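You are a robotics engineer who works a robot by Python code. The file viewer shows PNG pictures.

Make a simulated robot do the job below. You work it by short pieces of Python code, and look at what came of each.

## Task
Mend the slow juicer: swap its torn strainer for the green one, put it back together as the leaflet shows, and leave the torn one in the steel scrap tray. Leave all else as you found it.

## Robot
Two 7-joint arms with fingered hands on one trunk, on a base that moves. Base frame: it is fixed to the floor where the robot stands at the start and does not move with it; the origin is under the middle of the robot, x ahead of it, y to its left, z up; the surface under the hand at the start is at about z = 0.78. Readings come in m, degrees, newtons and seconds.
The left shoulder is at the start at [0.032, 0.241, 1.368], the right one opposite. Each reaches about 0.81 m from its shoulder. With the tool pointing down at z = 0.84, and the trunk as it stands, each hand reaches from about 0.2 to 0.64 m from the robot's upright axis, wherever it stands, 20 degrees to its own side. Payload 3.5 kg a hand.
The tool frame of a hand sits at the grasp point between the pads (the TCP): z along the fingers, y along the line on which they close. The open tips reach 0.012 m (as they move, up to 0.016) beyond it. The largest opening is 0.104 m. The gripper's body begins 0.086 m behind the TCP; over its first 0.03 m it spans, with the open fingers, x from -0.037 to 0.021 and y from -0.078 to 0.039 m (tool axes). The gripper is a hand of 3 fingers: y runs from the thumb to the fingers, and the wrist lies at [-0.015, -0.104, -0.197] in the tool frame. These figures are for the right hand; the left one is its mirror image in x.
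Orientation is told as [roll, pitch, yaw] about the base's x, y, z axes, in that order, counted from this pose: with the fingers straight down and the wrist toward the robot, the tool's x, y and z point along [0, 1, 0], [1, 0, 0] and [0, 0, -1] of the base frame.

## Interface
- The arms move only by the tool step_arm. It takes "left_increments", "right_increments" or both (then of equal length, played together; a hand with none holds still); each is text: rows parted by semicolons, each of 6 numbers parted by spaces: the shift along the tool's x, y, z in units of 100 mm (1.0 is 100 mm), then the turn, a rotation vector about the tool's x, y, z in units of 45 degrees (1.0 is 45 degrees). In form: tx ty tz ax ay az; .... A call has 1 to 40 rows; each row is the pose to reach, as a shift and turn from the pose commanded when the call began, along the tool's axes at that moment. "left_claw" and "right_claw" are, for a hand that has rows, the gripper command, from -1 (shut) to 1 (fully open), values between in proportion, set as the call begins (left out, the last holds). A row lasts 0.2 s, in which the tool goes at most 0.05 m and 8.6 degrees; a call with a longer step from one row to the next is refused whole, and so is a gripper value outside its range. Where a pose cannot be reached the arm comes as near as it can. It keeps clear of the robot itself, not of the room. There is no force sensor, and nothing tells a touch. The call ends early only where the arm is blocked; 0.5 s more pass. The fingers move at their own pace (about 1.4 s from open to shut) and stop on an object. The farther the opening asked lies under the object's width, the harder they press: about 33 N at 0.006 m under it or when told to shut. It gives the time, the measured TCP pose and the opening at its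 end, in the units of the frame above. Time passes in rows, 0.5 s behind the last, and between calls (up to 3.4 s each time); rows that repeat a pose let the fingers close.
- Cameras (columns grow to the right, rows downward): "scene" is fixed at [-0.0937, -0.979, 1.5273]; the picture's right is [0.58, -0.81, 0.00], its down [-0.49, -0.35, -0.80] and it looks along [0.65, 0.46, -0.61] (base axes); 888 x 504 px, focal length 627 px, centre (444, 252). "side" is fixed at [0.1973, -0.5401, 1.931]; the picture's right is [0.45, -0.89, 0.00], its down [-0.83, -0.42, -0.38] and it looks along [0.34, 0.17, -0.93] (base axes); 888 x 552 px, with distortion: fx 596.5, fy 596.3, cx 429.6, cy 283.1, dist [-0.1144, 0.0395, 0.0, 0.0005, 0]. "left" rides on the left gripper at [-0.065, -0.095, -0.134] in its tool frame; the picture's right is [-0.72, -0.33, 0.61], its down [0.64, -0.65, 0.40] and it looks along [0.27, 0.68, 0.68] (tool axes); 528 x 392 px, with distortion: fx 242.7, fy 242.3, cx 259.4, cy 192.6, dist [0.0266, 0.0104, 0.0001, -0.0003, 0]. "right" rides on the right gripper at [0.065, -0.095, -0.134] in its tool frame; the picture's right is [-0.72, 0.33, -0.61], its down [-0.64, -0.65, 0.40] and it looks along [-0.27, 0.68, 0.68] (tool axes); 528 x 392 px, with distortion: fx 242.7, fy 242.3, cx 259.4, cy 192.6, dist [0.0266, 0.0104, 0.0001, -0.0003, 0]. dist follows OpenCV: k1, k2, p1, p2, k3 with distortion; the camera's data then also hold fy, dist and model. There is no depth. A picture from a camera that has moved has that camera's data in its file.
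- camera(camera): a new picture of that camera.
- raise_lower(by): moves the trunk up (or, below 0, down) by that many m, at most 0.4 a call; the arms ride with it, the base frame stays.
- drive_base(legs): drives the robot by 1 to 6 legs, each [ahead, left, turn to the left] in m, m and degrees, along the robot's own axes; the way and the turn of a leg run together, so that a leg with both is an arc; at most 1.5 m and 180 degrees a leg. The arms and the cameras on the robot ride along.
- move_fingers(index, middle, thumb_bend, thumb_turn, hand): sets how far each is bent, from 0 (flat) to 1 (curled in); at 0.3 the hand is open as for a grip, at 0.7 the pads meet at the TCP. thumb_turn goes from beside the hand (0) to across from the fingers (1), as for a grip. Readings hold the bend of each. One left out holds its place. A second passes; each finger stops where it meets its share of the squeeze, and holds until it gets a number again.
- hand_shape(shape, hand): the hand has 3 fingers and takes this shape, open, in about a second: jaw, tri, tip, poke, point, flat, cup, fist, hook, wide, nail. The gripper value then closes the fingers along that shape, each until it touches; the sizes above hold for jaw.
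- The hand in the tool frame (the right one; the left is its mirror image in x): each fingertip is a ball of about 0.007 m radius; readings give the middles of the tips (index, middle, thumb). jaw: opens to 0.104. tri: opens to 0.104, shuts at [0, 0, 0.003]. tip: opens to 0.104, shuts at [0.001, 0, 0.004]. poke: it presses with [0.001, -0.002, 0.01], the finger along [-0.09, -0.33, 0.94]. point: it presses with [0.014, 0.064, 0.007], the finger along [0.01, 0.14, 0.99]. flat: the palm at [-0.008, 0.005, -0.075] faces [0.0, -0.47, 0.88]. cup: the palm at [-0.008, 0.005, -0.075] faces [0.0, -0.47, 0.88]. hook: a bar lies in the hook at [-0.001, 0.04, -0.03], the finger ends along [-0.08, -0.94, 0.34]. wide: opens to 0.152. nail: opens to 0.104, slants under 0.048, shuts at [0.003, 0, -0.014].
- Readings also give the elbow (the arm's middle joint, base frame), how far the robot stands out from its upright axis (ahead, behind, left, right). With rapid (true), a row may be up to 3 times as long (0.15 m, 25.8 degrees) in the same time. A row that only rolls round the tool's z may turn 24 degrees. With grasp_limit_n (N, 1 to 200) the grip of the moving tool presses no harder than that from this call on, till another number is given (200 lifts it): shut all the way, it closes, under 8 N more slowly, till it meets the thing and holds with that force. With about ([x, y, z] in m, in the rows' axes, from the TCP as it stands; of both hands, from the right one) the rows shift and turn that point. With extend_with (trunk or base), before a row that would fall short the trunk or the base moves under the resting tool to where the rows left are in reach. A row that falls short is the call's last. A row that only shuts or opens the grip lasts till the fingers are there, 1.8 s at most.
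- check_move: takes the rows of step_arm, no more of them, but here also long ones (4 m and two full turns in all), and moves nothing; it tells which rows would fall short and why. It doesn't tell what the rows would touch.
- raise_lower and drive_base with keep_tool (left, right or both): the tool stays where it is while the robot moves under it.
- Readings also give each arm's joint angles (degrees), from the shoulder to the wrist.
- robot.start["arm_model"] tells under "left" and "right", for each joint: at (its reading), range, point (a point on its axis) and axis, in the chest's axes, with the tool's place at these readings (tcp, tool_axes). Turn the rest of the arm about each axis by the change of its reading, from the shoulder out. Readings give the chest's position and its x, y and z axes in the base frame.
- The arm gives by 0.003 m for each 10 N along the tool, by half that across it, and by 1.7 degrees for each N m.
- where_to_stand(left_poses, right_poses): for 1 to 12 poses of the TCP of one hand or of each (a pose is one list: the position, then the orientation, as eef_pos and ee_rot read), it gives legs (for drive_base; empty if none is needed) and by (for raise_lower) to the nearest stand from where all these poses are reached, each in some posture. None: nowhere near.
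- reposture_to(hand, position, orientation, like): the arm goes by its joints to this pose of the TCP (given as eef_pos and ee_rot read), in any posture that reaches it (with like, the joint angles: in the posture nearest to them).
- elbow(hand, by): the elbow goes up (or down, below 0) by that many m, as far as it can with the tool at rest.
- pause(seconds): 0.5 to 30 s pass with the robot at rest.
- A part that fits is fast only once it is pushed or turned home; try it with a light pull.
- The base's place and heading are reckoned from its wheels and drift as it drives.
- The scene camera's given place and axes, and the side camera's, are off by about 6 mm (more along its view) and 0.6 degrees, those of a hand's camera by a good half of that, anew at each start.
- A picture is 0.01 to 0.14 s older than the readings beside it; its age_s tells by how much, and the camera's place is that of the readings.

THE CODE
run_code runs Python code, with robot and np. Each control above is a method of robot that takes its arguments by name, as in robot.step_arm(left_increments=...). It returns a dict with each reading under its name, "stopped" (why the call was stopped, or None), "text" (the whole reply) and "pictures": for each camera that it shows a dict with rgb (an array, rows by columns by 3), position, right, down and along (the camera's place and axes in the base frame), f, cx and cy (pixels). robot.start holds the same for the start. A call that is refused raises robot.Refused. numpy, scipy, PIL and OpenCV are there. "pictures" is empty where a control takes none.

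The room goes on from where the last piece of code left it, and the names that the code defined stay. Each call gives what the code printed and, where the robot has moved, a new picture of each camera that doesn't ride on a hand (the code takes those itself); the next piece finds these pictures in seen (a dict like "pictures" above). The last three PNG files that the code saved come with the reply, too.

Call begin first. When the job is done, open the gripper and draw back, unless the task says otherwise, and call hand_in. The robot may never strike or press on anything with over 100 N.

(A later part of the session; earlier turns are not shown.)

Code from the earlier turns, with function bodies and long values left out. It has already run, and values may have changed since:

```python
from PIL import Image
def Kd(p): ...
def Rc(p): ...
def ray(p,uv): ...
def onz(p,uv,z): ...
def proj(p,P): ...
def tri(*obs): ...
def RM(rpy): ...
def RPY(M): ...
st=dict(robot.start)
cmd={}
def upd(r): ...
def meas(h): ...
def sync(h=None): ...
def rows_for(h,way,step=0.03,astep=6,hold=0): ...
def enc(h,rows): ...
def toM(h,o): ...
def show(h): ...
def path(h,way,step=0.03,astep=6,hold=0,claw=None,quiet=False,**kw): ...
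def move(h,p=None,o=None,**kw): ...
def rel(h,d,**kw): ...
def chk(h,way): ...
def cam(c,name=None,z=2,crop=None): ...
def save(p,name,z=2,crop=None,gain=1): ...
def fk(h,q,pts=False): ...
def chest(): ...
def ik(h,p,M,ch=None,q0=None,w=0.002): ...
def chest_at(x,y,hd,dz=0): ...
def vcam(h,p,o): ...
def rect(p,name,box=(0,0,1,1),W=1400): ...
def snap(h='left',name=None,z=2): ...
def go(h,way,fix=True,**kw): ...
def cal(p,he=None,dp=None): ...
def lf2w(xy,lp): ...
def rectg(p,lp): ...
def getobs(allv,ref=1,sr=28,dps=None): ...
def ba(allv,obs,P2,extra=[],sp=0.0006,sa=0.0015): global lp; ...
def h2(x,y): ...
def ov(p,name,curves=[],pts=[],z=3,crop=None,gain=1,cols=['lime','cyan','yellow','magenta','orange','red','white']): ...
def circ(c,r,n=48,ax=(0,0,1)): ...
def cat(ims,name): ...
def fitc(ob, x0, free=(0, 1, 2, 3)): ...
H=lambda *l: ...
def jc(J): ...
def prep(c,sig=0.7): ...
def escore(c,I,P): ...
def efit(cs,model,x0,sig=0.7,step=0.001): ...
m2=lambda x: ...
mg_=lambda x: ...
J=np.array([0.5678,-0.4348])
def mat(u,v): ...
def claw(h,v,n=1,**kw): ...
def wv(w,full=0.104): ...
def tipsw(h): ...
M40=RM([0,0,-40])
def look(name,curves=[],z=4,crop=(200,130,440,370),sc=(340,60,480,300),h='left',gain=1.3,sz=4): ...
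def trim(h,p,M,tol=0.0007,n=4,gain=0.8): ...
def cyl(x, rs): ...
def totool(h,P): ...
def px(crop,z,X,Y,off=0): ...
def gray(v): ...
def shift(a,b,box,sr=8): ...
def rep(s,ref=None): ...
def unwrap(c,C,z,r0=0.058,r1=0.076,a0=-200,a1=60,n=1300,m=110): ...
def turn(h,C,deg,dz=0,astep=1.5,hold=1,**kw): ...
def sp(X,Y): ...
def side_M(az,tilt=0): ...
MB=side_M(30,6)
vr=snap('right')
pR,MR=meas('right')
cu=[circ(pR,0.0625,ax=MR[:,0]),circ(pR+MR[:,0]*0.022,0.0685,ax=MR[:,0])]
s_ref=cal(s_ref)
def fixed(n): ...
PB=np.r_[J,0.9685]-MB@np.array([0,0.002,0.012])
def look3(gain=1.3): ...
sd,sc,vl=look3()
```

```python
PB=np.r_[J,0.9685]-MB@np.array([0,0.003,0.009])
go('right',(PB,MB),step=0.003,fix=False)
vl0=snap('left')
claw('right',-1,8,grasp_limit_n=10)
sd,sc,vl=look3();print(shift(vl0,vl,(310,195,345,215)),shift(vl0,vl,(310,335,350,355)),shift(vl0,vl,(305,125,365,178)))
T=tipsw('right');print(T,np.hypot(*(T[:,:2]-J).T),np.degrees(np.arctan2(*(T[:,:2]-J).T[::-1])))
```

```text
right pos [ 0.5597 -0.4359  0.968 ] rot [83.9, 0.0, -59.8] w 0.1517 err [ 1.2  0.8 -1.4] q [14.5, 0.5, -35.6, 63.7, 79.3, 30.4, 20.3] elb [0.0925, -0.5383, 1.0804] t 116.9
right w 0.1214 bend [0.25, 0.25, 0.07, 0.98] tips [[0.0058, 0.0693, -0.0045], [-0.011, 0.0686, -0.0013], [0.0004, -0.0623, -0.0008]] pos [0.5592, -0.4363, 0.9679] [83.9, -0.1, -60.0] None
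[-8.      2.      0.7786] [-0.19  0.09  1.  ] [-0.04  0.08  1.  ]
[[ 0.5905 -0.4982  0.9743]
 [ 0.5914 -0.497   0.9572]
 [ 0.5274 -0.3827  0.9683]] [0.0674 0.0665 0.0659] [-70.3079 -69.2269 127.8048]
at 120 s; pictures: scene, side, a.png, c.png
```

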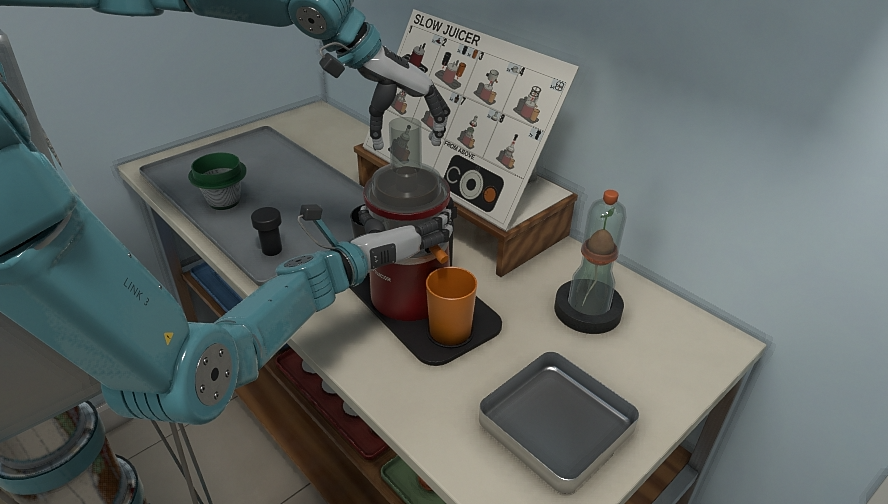

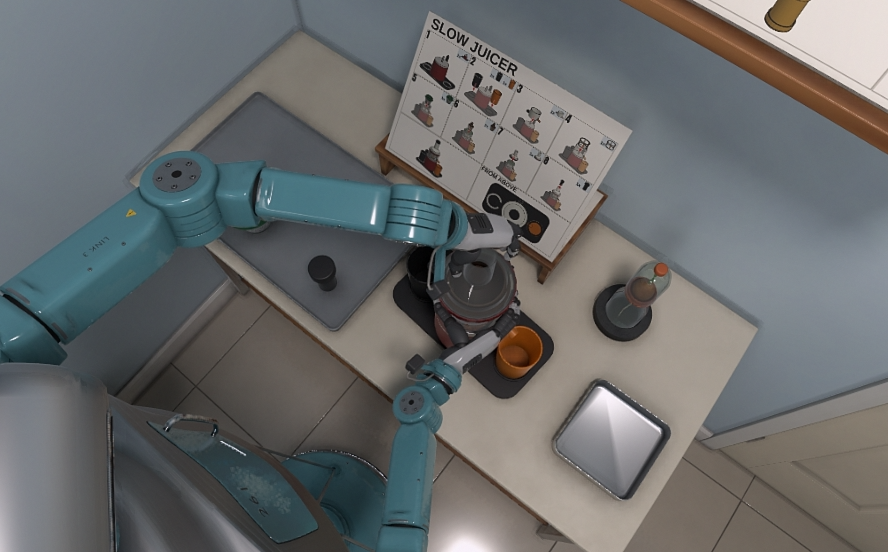

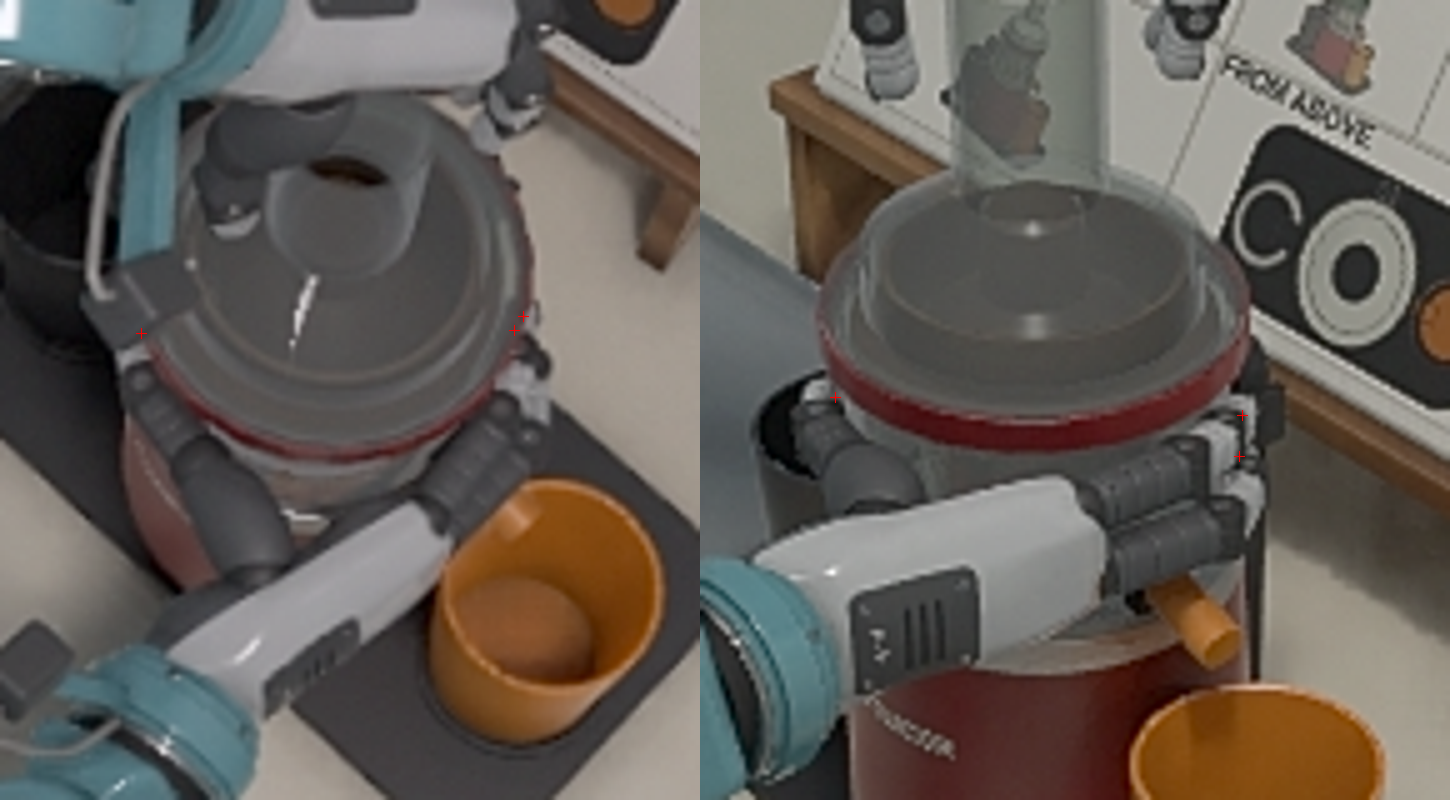

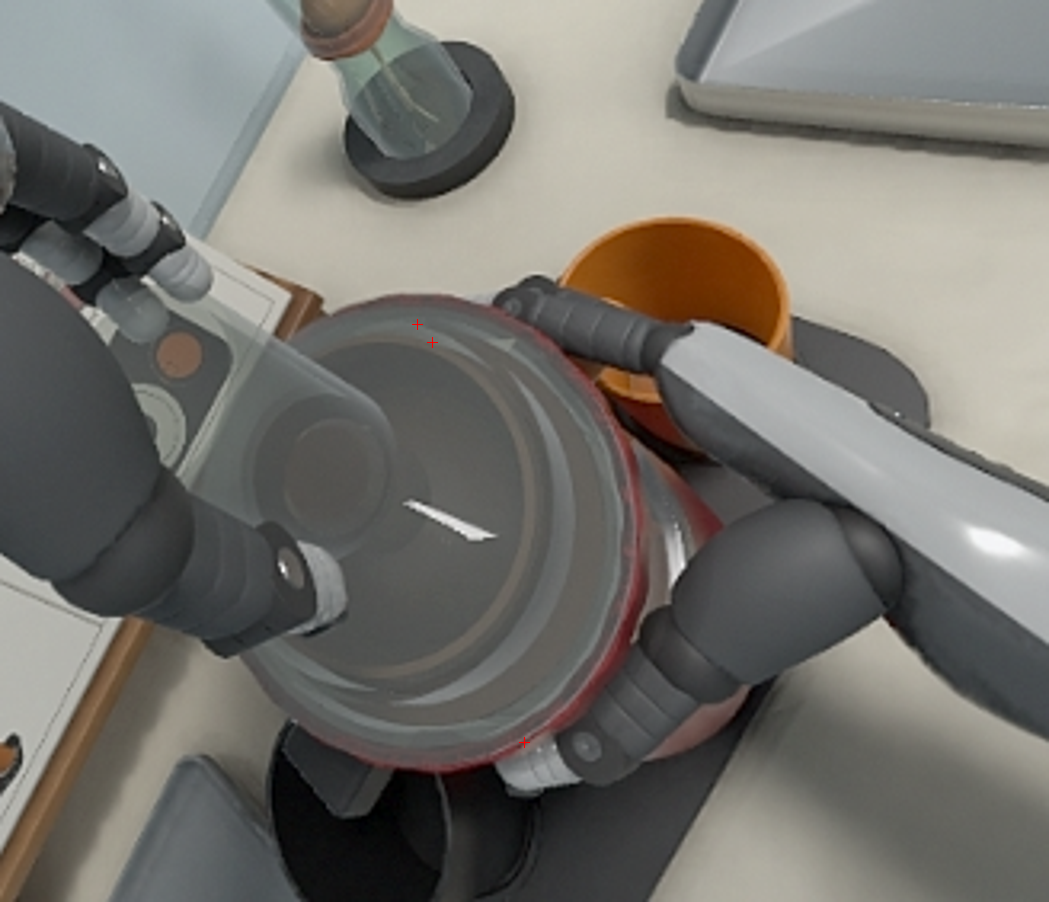

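```python
claw('right',-1,4,grasp_limit_n=25)
claw('left',-1,8,grasp_limit_n=25)
sync();PL0=meas('left');PR0=meas('right')
rel('right',[0,0,-0.002],hold=1)
s0=fixed('scene');vl0=snap('left')
def stat():
    s=fixed('scene');v=snap('left')
    print('cmdL %.1f L %s R %s'%((cmd['left'][0][2]-PL0[0][2])*1000,np.round((meas('left')[0]-PL0[0])*1000,1),np.round((meas('right')[0]-PR0[0])*1000,1)),'Rtipx',[t[0] for t in st['right_fingertips']],'wL',st['left_width'],
      '\n    ring',shift(s0,s,(378,206,425,218),12),'spout',shift(s0,s,(435,252,450,266),12),'inhand',shift(vl0,v,(290,195,345,215)))
    return s,v
for i in range(4):
    rel('left',[0,0,0.002],hold=1,quiet=True);s,v=stat()
sd,sc,vl=look3()
```

```text
right w 0.1211 bend [0.26, 0.26, 0.19, 0.98] tips [[0.0056, 0.0677, -0.0045], [-0.0114, 0.0666, -0.0016], [-0.0005, -0.0618, -0.0007]] pos [0.5592, -0.4361, 0.968] [83.9, -0.2, -60.0] None
left w 0.0374 bend [0.57, 0.57, 0.55, 1.0] tips [[-0.0064, 0.0246, 0.0052], [0.0106, 0.0247, 0.0035], [-0.001, -0.0317, 0.0031]] pos [0.5675, -0.4386, 1.0927] [0.2, 0.2, -40.2] None
right pos [ 0.5593 -0.4379  0.9678] rot [83.9, -0.1, -60.0] w 0.1196 err [-0.4 -0.2  2.7] q [14.6, 0.4, -35.8, 63.3, 78.9, 30.8, 20.8] elb [0.0922, -0.5355, 1.0815] t 124.7
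cmdL 2.0 L [ 1.5 -0.5  0.2] R [-0.3 -0.2  0.6] Rtipx [0.0069, -0.0114, 0.0011] wL 0.0365 
    ring [0.01 0.03 1.  ] spout [-0.16  0.01  1.  ] inhand [ 0.12 -0.03  1.  ]
cmdL 4.0 L [0.1 0.8 1.9] R [-0.1 -0.1  0.9] Rtipx [0.0069, -0.0097, 0.0011] wL 0.0355 
    ring [ 0.53 -0.2   0.97] spout [-0.15 -0.42  0.99] inhand [ 0.11 -0.18  1.  ]
cmdL 6.0 L [1.6 0.7 3.3] R [-0.2  1.2  0.8] Rtipx [0.0069, -0.0097, 0.0011] wL 0.0353 
    ring [ 1.03 -0.35  0.97] spout [-0.06 -0.73  0.99] inhand [ 0.26 -0.12  1.  ]
cmdL 8.0 L [ 2.  -0.1  3.7] R [0.1 0.4 0.7] Rtipx [0.0069, -0.0097, 0.0011] wL 0.0353 
    ring [ 0.74 -1.17  0.98] spout [ 0.08 -1.28  0.98] inhand [ 0.75 -0.06  0.99]
at 127 s; pictures: scene, side, a.png, c.png
```

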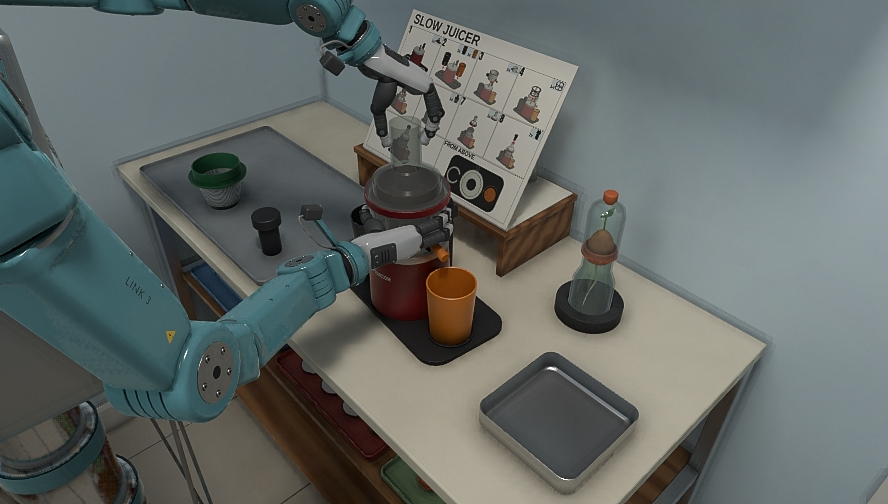

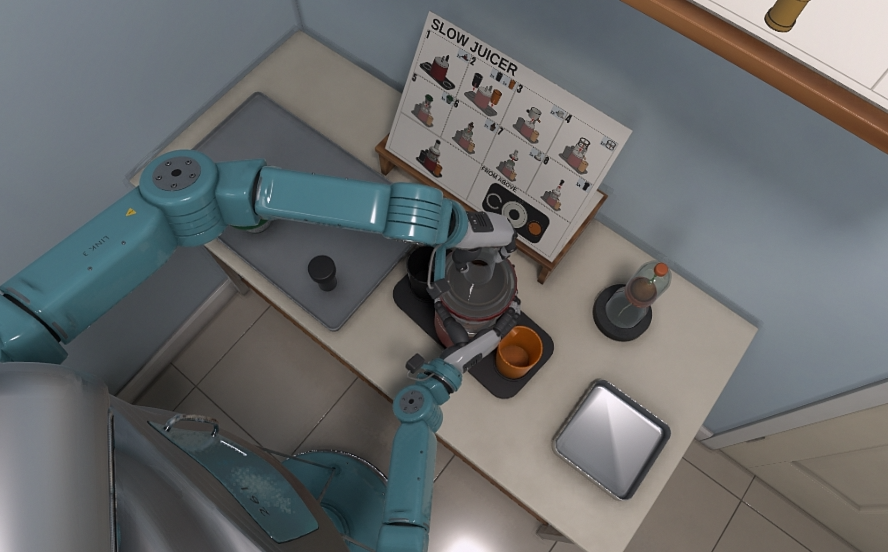

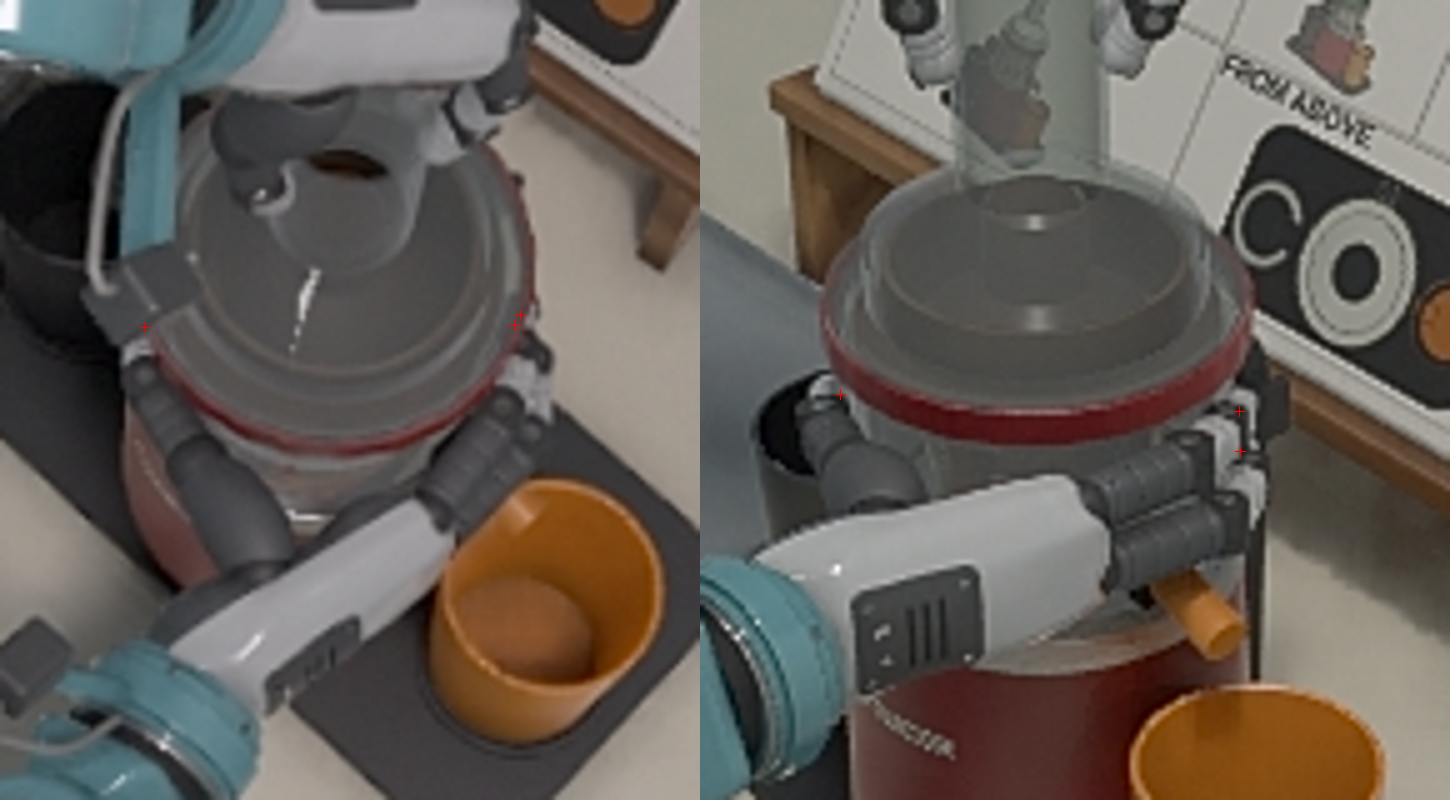

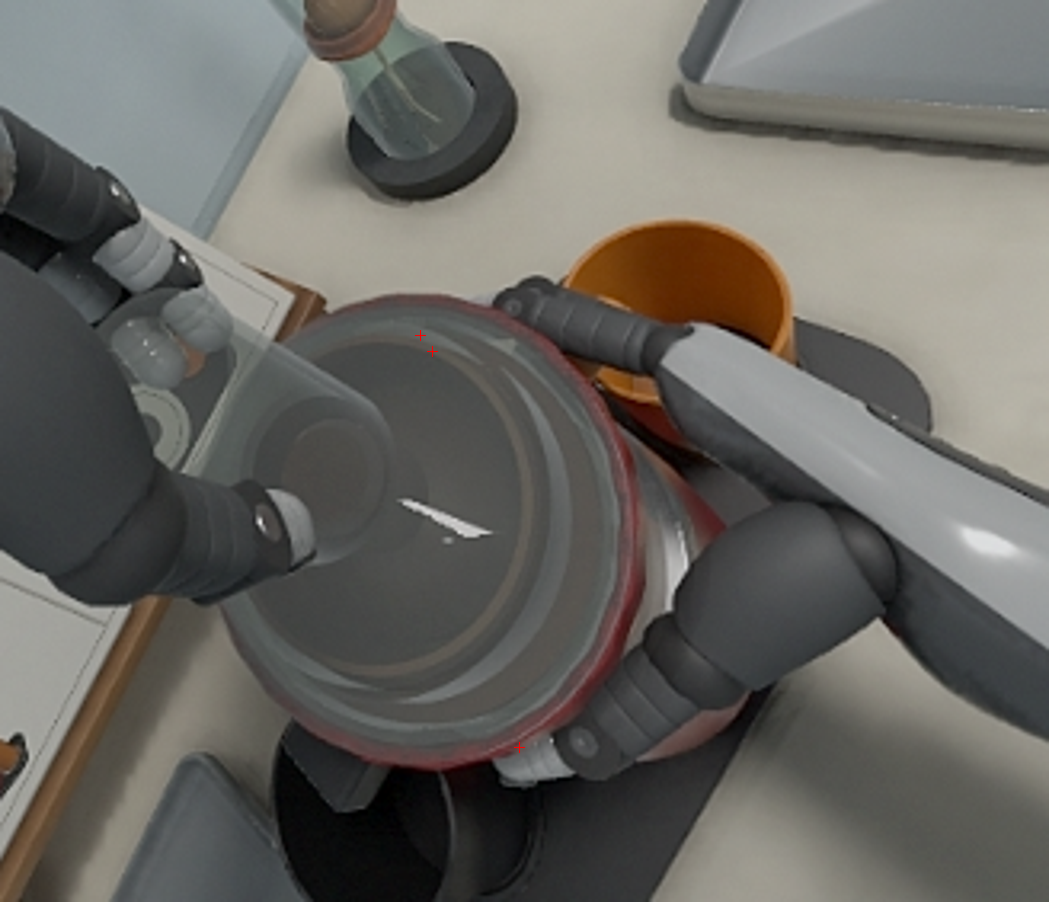

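```python
for i in range(3):
    rel('right',[0,0,-0.002],hold=1,quiet=True);s,v=stat()
    lag=cmd['left'][0][2]-meas('left')[0][2]
    if lag<0.0025: print('released');break
    if lag>0.0075: break
    rel('left',[0,0,0.001],hold=1,quiet=True);s,v=stat()
    lag=cmd['left'][0][2]-meas('left')[0][2]
    if lag<0.0025: print('released');break
    if lag>0.0075: break
sd,sc,vl=look3()
```

```text
cmdL 8.0 L [ 1.8 -0.4  4. ] R [0.  0.2 0.3] Rtipx [0.007, -0.0097, 0.0022] wL 0.0352 
    ring [-0.65 -1.67  0.97] spout [ 0.11 -1.5   0.96] inhand [0.8  0.25 0.99]
cmdL 9.0 L [ 2.  -0.6  4.2] R [0.4 0.2 0.8] Rtipx [0.007, -0.0097, 0.0022] wL 0.0351 
    ring [ 1.32 -1.34  0.97] spout [ 0.18 -1.4   0.96] inhand [0.76 0.38 0.99]
cmdL 9.0 L [ 0.1 -0.8  5.1] R [0.4 0.1 0.3] Rtipx [0.0083, -0.0088, 0.0028] wL 0.0351 
    ring [-0.13 -1.64  0.97] spout [ 0.19 -1.44  0.96] inhand [1.04 0.57 0.99]
cmdL 10.0 L [ 0.2 -1.   5.6] R [0.4 0.  0.4] Rtipx [0.0083, -0.0097, 0.0028] wL 0.0346 
    ring [-0.2  -1.62  0.97] spout [ 0.19 -1.42  0.96] inhand [1.11 0.61 0.99]
cmdL 10.0 L [-0.3 -0.7  5.4] R [-0.2 -0.2 -1.1] Rtipx [0.0083, -0.0089, 0.0028] wL 0.0341 
    ring [ 1.31 -1.31  0.97] spout [ 0.18 -1.36  0.96] inhand [0.9  0.68 0.99]
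cmdL 11.0 L [-0.4 -0.7  5.4] R [-0.2 -0.3 -1.3] Rtipx [0.0083, -0.0089, 0.0028] wL 0.0342 
    ring [ 1.14 -1.27  0.97] spout [ 0.2  -1.3   0.96] inhand [0.82 0.6  0.99]
at 130 s; pictures: scene, side, a.png, c.png
```

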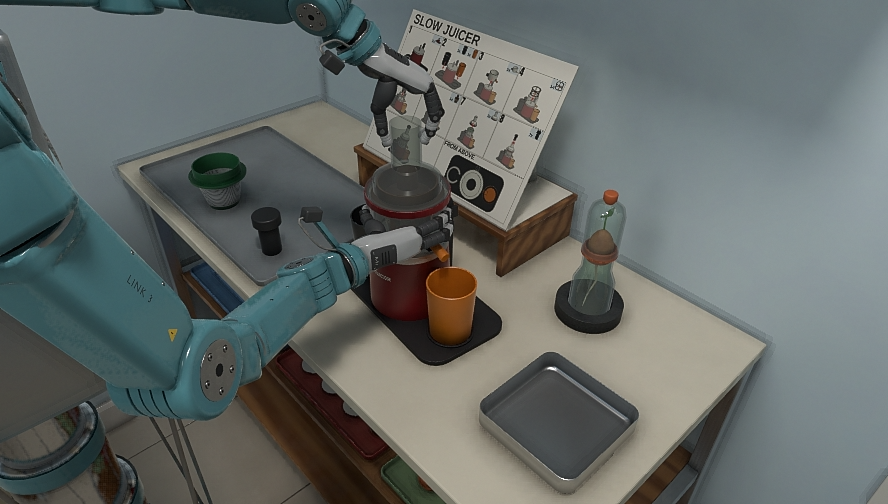

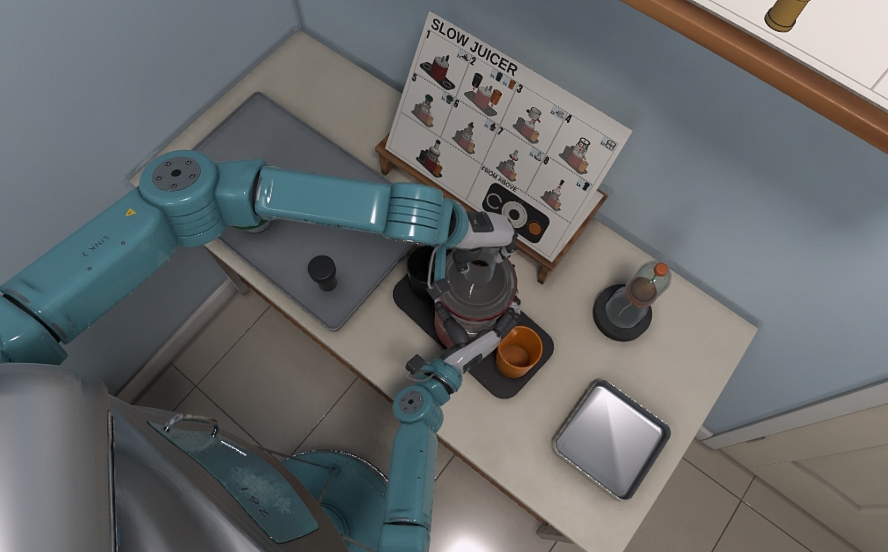

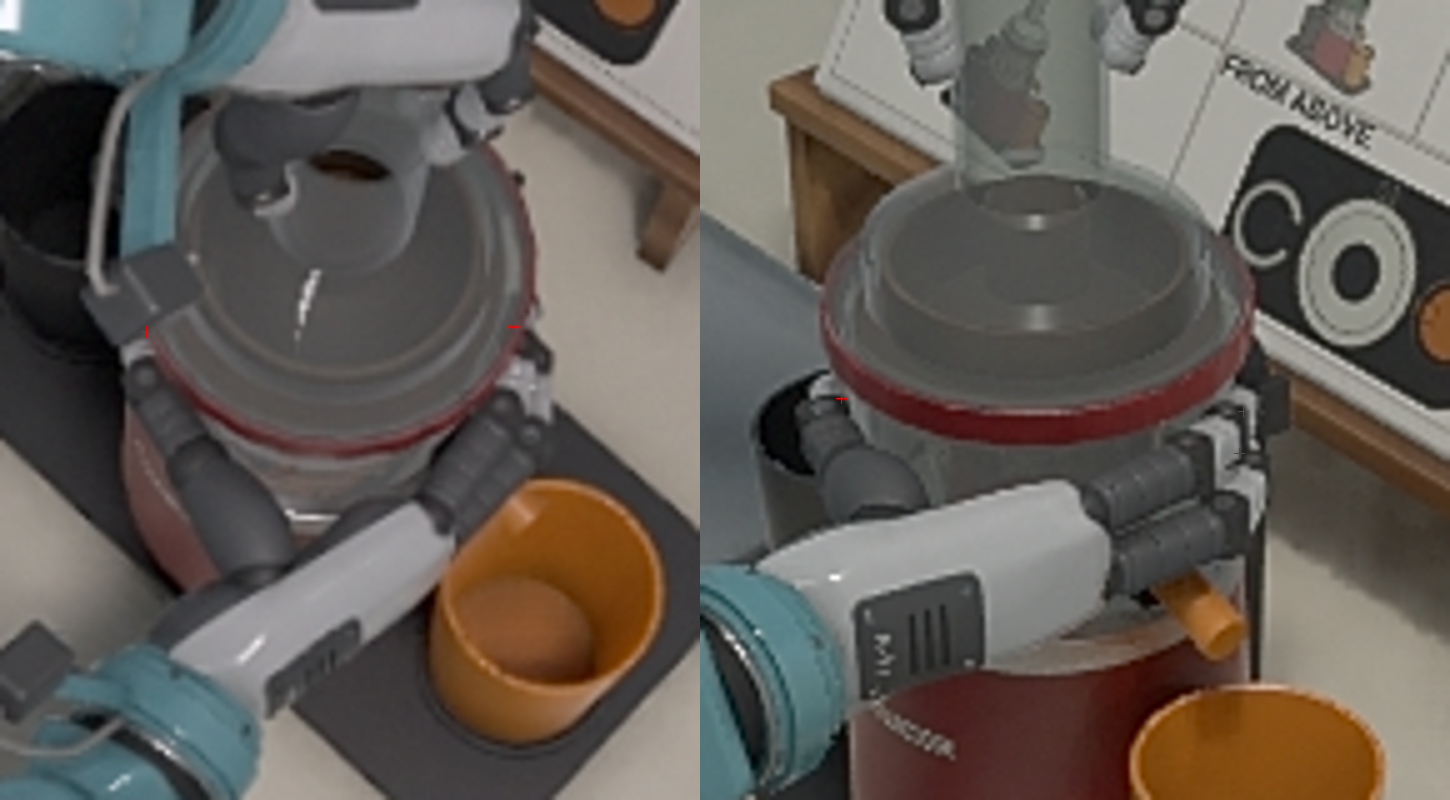

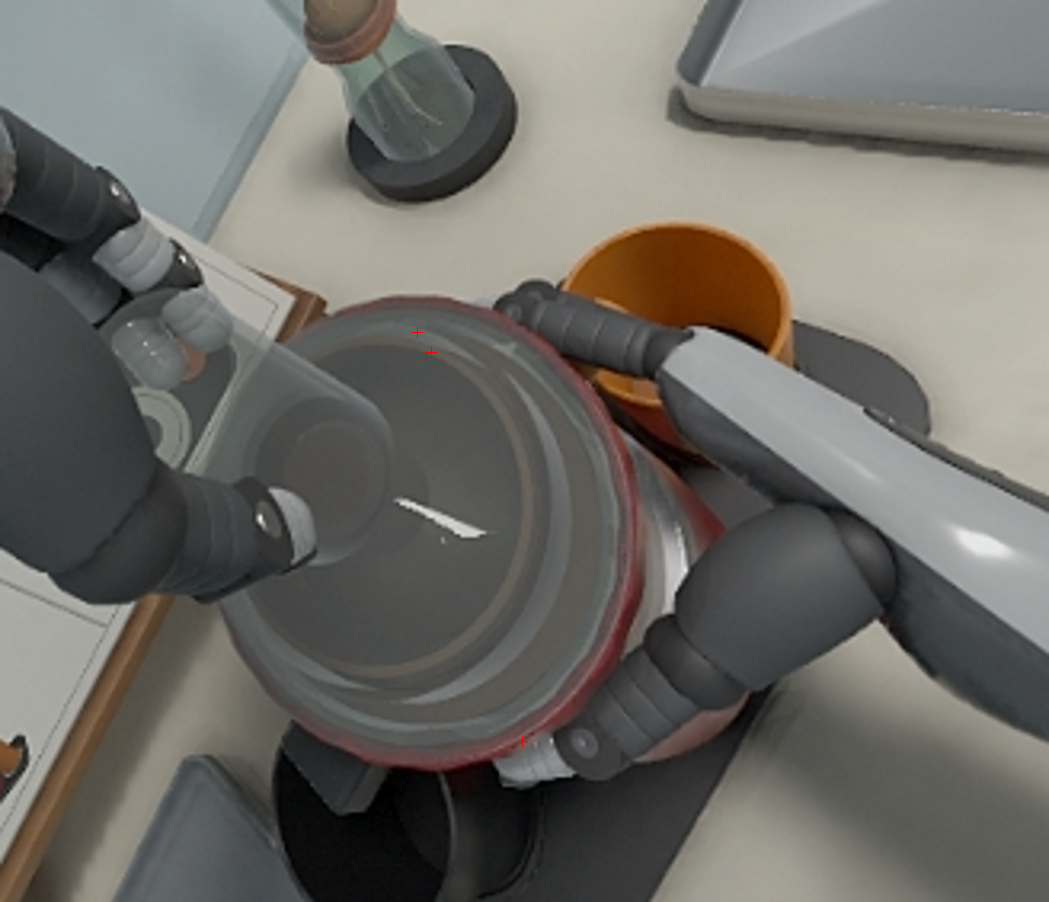

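```python
rel('right',[0,0,0.003],hold=0,quiet=True);rel('left',[0,0,-0.005],quiet=True)
rel('right',[0,0,0.003],hold=0,quiet=True);rel('left',[0,0,-0.005],hold=1,quiet=True);s,v=stat()
claw('left',wv(0.06),3)
go('left',(np.r_[J,1.088]-M40@np.array([0.002,-0.003,0]),M40),step=0.003,fix=False)
s,v=stat()
claw('left',-1,8,grasp_limit_n=30)
sync('left')
def ringphase(c,C=J):
    U=unwrap(c,C,1.0054,r0=0.062,r1=0.075,a0=-260,a1=-50,n=1260,m=70);return U
U=[ringphase(cal(snap('left')))]
for k in range(3):
    turn('left',J,4,quiet=True)
    s,v=stat();print('   yaw cmd',RPY(cmd['left'][1])[2].round(1),st['left_ee_rot'],st['left_fingertips'],st['right_fingertips'])
    U.append(ringphase(cal(v)))
Image.fromarray(np.vstack(U)).resize((1260,len(U)*200)).save('b.png')
sd,sc,vl=look3()
```

```text
cmdL 1.0 L [ 1.3 -2.1  4. ] R [-0.9 -0.3 -1. ] Rtipx [0.0059, -0.0111, -0.0004] wL 0.0301 
    ring [ 1.46 -0.3   0.97] spout [ 0.15 -0.5   0.97] inhand [1.01 2.17 0.99]
left w 0.0601 bend [0.47, 0.47, 0.47, 0.99] tips [[-0.0065, 0.0374, 0.0039], [0.0113, 0.0369, 0.0041], [-0.0002, -0.0376, 0.0027]] pos [0.5681, -0.4393, 1.0958] [0.3, 0.2, -40.0] None
left pos [ 0.569  -0.4368  1.0858] rot [-0.3, -0.2, -40.1] w 0.0601 err [ 0.2  1.5 -2.2] q [77.7, 8.7, -84.1, 70.2, 53.6, -57.7, 38.5] elb [0.384, -0.0996, 1.2987] t 135.7
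cmdL -4.7 L [ 1.5  1.8 -6.9] R [-1.  -0.3 -1.2] Rtipx [0.0059, -0.0111, -0.0004] wL 0.0601 
    ring [ 1.64 -0.17  0.98] spout [ 0.13 -0.48  0.98] inhand [-1.2  -2.79  0.96]
left w 0.0347 bend [0.56, 0.56, 0.55, 1.0] tips [[-0.0058, 0.0265, 0.0036], [0.0113, 0.0264, 0.0035], [0.0, -0.0289, 0.0033]] pos [0.5686, -0.4369, 1.0859] [-0.4, -0.2, -40.2] None
cmdL -6.8 L [ 0.4  0.9 -6. ] R [-1.1 -0.2 -1.1] Rtipx [0.0059, -0.0111, -0.0003] wL 0.0342 
    ring [ 1.52 -0.18  0.97] spout [ 0.02 -0.5   0.98] inhand [ 1.96 -3.    0.93]
   yaw cmd -36.2 [-0.2, 0.0, -36.4] [[-0.0068, 0.0253, 0.004], [0.0113, 0.0264, 0.0035], [0.0024, -0.0293, 0.0037]] [[0.0059, 0.0671, -0.0024], [-0.0111, 0.0669, 0.0005], [-0.0003, -0.0593, 0.001]]
cmdL -6.8 L [ 0.5  0.5 -6.1] R [-1.1 -0.3 -1.2] Rtipx [0.0059, -0.0111, 0.0003] wL 0.0343 
    ring [ 1.79 -0.31  0.97] spout [ 0.01 -0.61  0.98] inhand [ 8.     -2.      0.7453]
   yaw cmd -32.2 [-0.1, -0.3, -32.7] [[-0.0074, 0.0243, 0.0043], [0.0109, 0.0257, 0.0035], [0.0034, -0.0283, 0.0031]] [[0.0059, 0.0671, -0.0024], [-0.0111, 0.0669, 0.0005], [0.0003, -0.0596, 0.0008]]
cmdL -6.8 L [ 0.4  0.6 -5.8] R [-1.1 -0.3 -1.3] Rtipx [0.0074, -0.0111, 0.0003] wL 0.0343 
    ring [ 1.63 -0.3   0.97] spout [ 0.01 -0.64  0.98] inhand [ 8.    -2.     0.622]
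   yaw cmd -28.2 [-0.3, -0.3, -29.2] [[-0.0074, 0.0243, 0.0043], [0.0109, 0.0257, 0.0035], [0.0034, -0.0283, 0.0031]] [[0.0074, 0.0656, -0.0036], [-0.0111, 0.0669, 0.0005], [0.0003, -0.0596, 0.0008]]
at 141 s; pictures: scene, side, b.png, a.png, c.png
```

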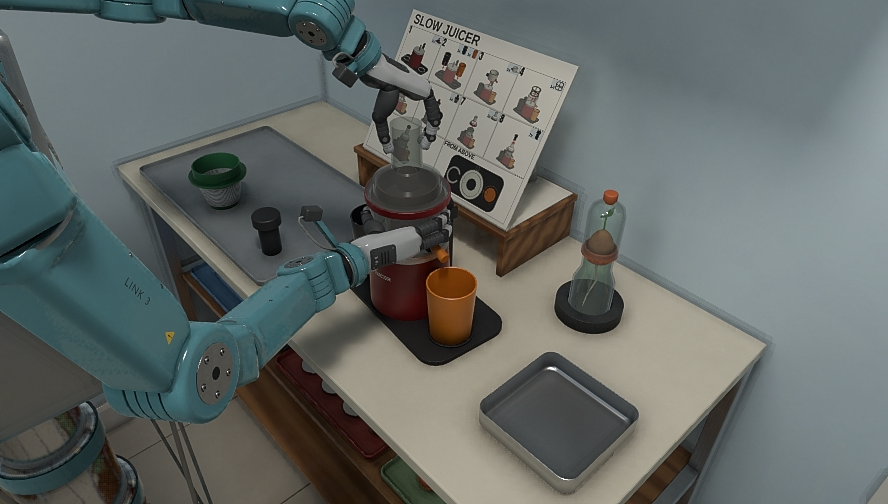

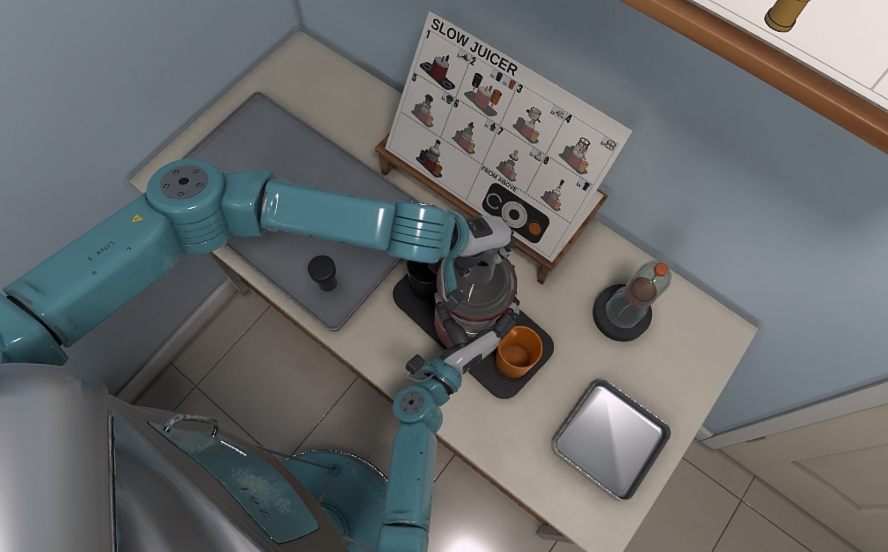

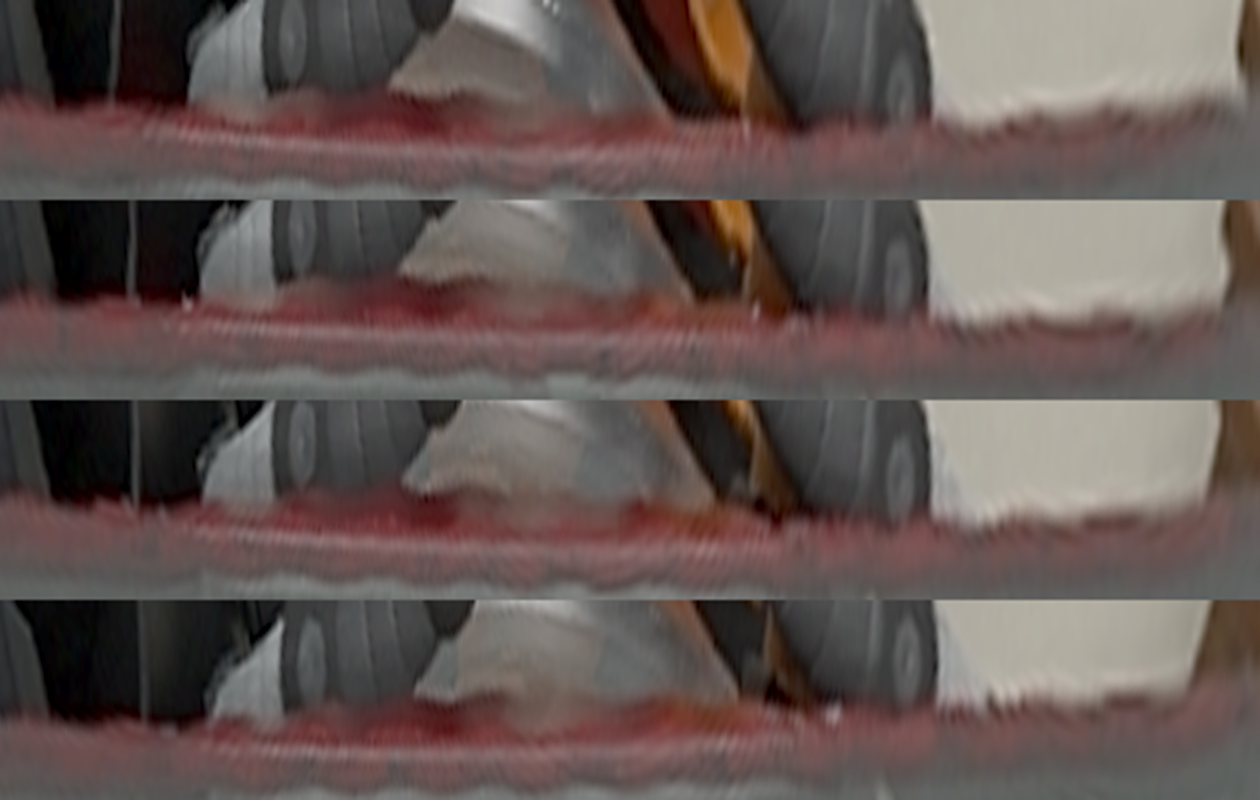

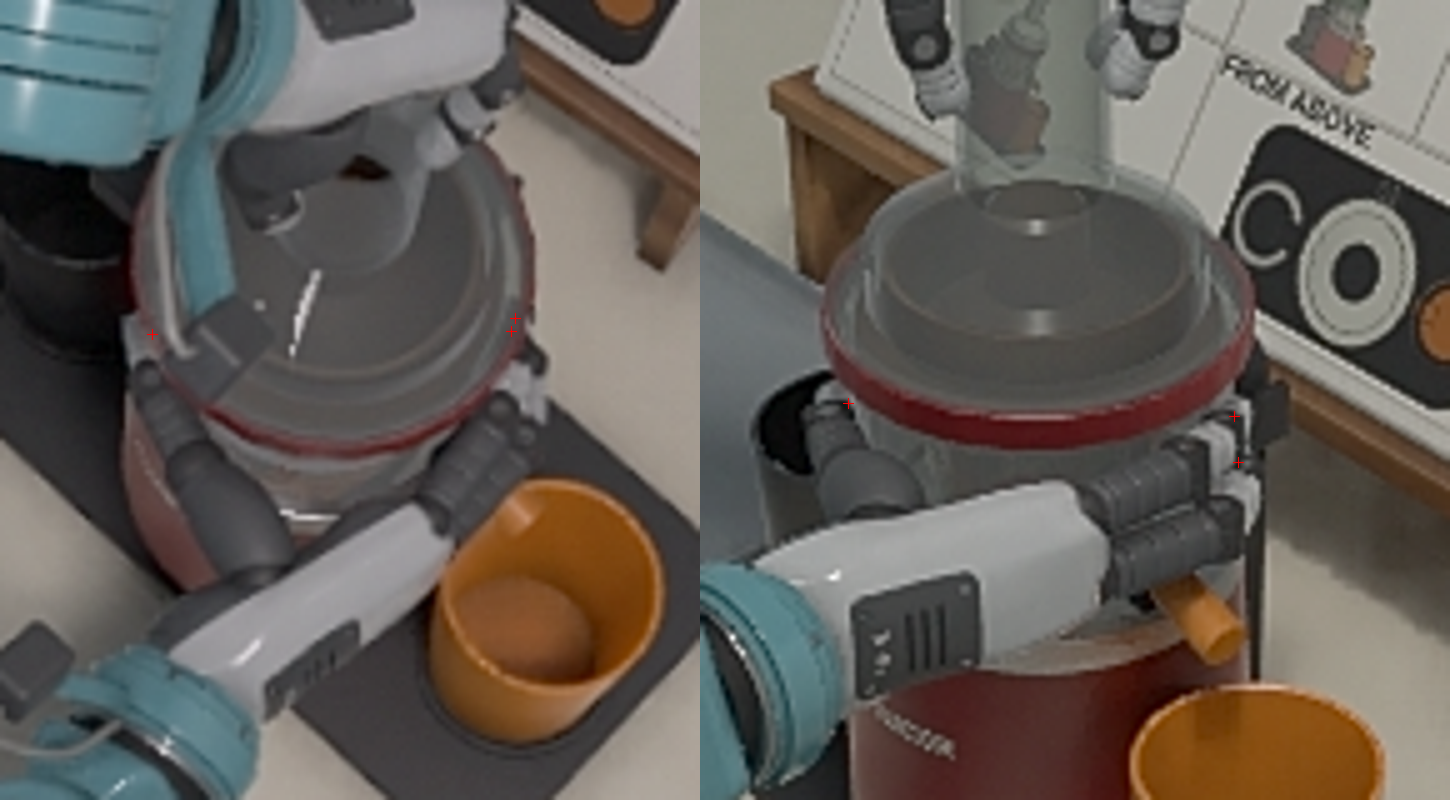

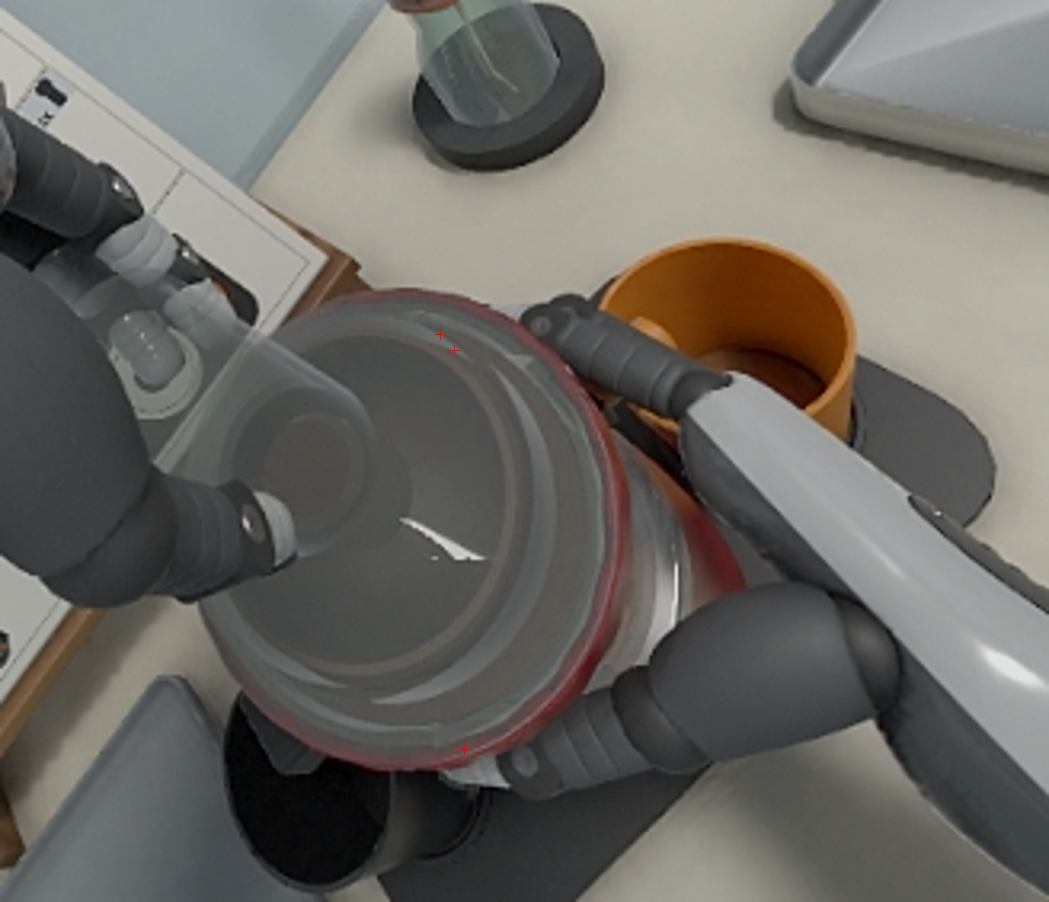

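```python
turn('left',J,-6,quiet=True)
claw('left',wv(0.06),3)
go('left',(np.r_[J,1.088]-RM([0,0,-32])@np.array([0.002,-0.003,0]),RM([0,0,-32])),step=0.003,fix=False)
claw('left',-1,8,grasp_limit_n=30)
sync('left')
U=[ringphase(cal(snap('left')))]
for k in range(3):
    turn('left',J,-4,quiet=True)
    s,v=stat();print('   yaw cmd',RPY(cmd['left'][1])[2].round(1),st['left_ee_rot'],st['left_fingertips'],st['right_fingertips'])
    U.append(ringphase(cal(v)))
Image.fromarray(np.vstack(U)).resize((1260,len(U)*200)).save('b.png')
sd,sc,vl=look3()
```

```text
left w 0.0613 bend [0.47, 0.47, 0.46, 1.0] tips [[-0.0061, 0.037, 0.0036], [0.0114, 0.0377, 0.0043], [-0.0001, -0.0383, 0.0032]] pos [0.5698, -0.4368, 1.0861] [-0.3, -0.2, -34.0] None
left pos [ 0.5692 -0.4396  1.0892] rot [0.1, -0.4, -32.2] w 0.0613 err [-0.1 -1.5  1.2] q [77.5, 7.0, -83.9, 70.9, 47.9, -62.6, 48.7] elb [0.3849, -0.1094, 1.294] t 144.6
left w 0.0363 bend [0.57, 0.56, 0.55, 1.0] tips [[-0.0051, 0.024, 0.004], [0.0115, 0.0264, 0.004], [0.0001, -0.0299, 0.0025]] pos [0.5689, -0.4395, 1.0888] [0.0, -0.3, -32.2] None
cmdL -3.9 L [ 2.3 -0.8 -4.1] R [-1.3  0.1 -1.2] Rtipx [0.0059, -0.0111, 0.0003] wL 0.0344 
    ring [ 1.25 -0.23  0.98] spout [-0.1  -0.27  0.99] inhand [ 5.   -2.28  0.87]
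   yaw cmd -36.2 [0.1, -0.1, -35.9] [[-0.007, 0.0242, 0.0039], [0.0104, 0.0247, 0.0041], [-0.0018, -0.0304, 0.0033]] [[0.0059, 0.0663, -0.003], [-0.0111, 0.0669, 0.0005], [0.0003, -0.0596, 0.0008]]
cmdL -3.9 L [ 0.8 -0.2 -3.1] R [-2.  -0.1 -1. ] Rtipx [0.0063, -0.0114, 0.0] wL 0.0299 
    ring [ 1.14 -0.2   0.97] spout [-0.27 -0.21  0.99] inhand [-0.88 -0.6   0.98]
   yaw cmd -40.2 [0.2, -0.2, -39.5] [[-0.0077, 0.0209, 0.0032], [0.0117, 0.0231, 0.0043], [-0.0015, -0.0285, 0.0032]] [[0.0063, 0.0651, -0.0018], [-0.0114, 0.0645, 0.0023], [0.0, -0.0593, 0.0011]]
cmdL -3.9 L [ 0.7 -0.2 -3.1] R [-2.3  0.1 -1.1] Rtipx [0.0063, -0.0106, 0.0] wL 0.0291 
    ring [ 0.92 -0.16  0.98] spout [-0.4  -0.02  0.99] inhand [-4.61  0.17  0.92]
   yaw cmd -44.2 [0.1, -0.3, -43.4] [[-0.0077, 0.0209, 0.0032], [0.0117, 0.0231, 0.0043], [-0.0015, -0.0285, 0.0032]] [[0.0063, 0.0651, -0.0018], [-0.0106, 0.0648, 0.0019], [0.0, -0.0593, 0.0011]]
at 152 s; pictures: scene, side, b.png, a.png, c.png
```

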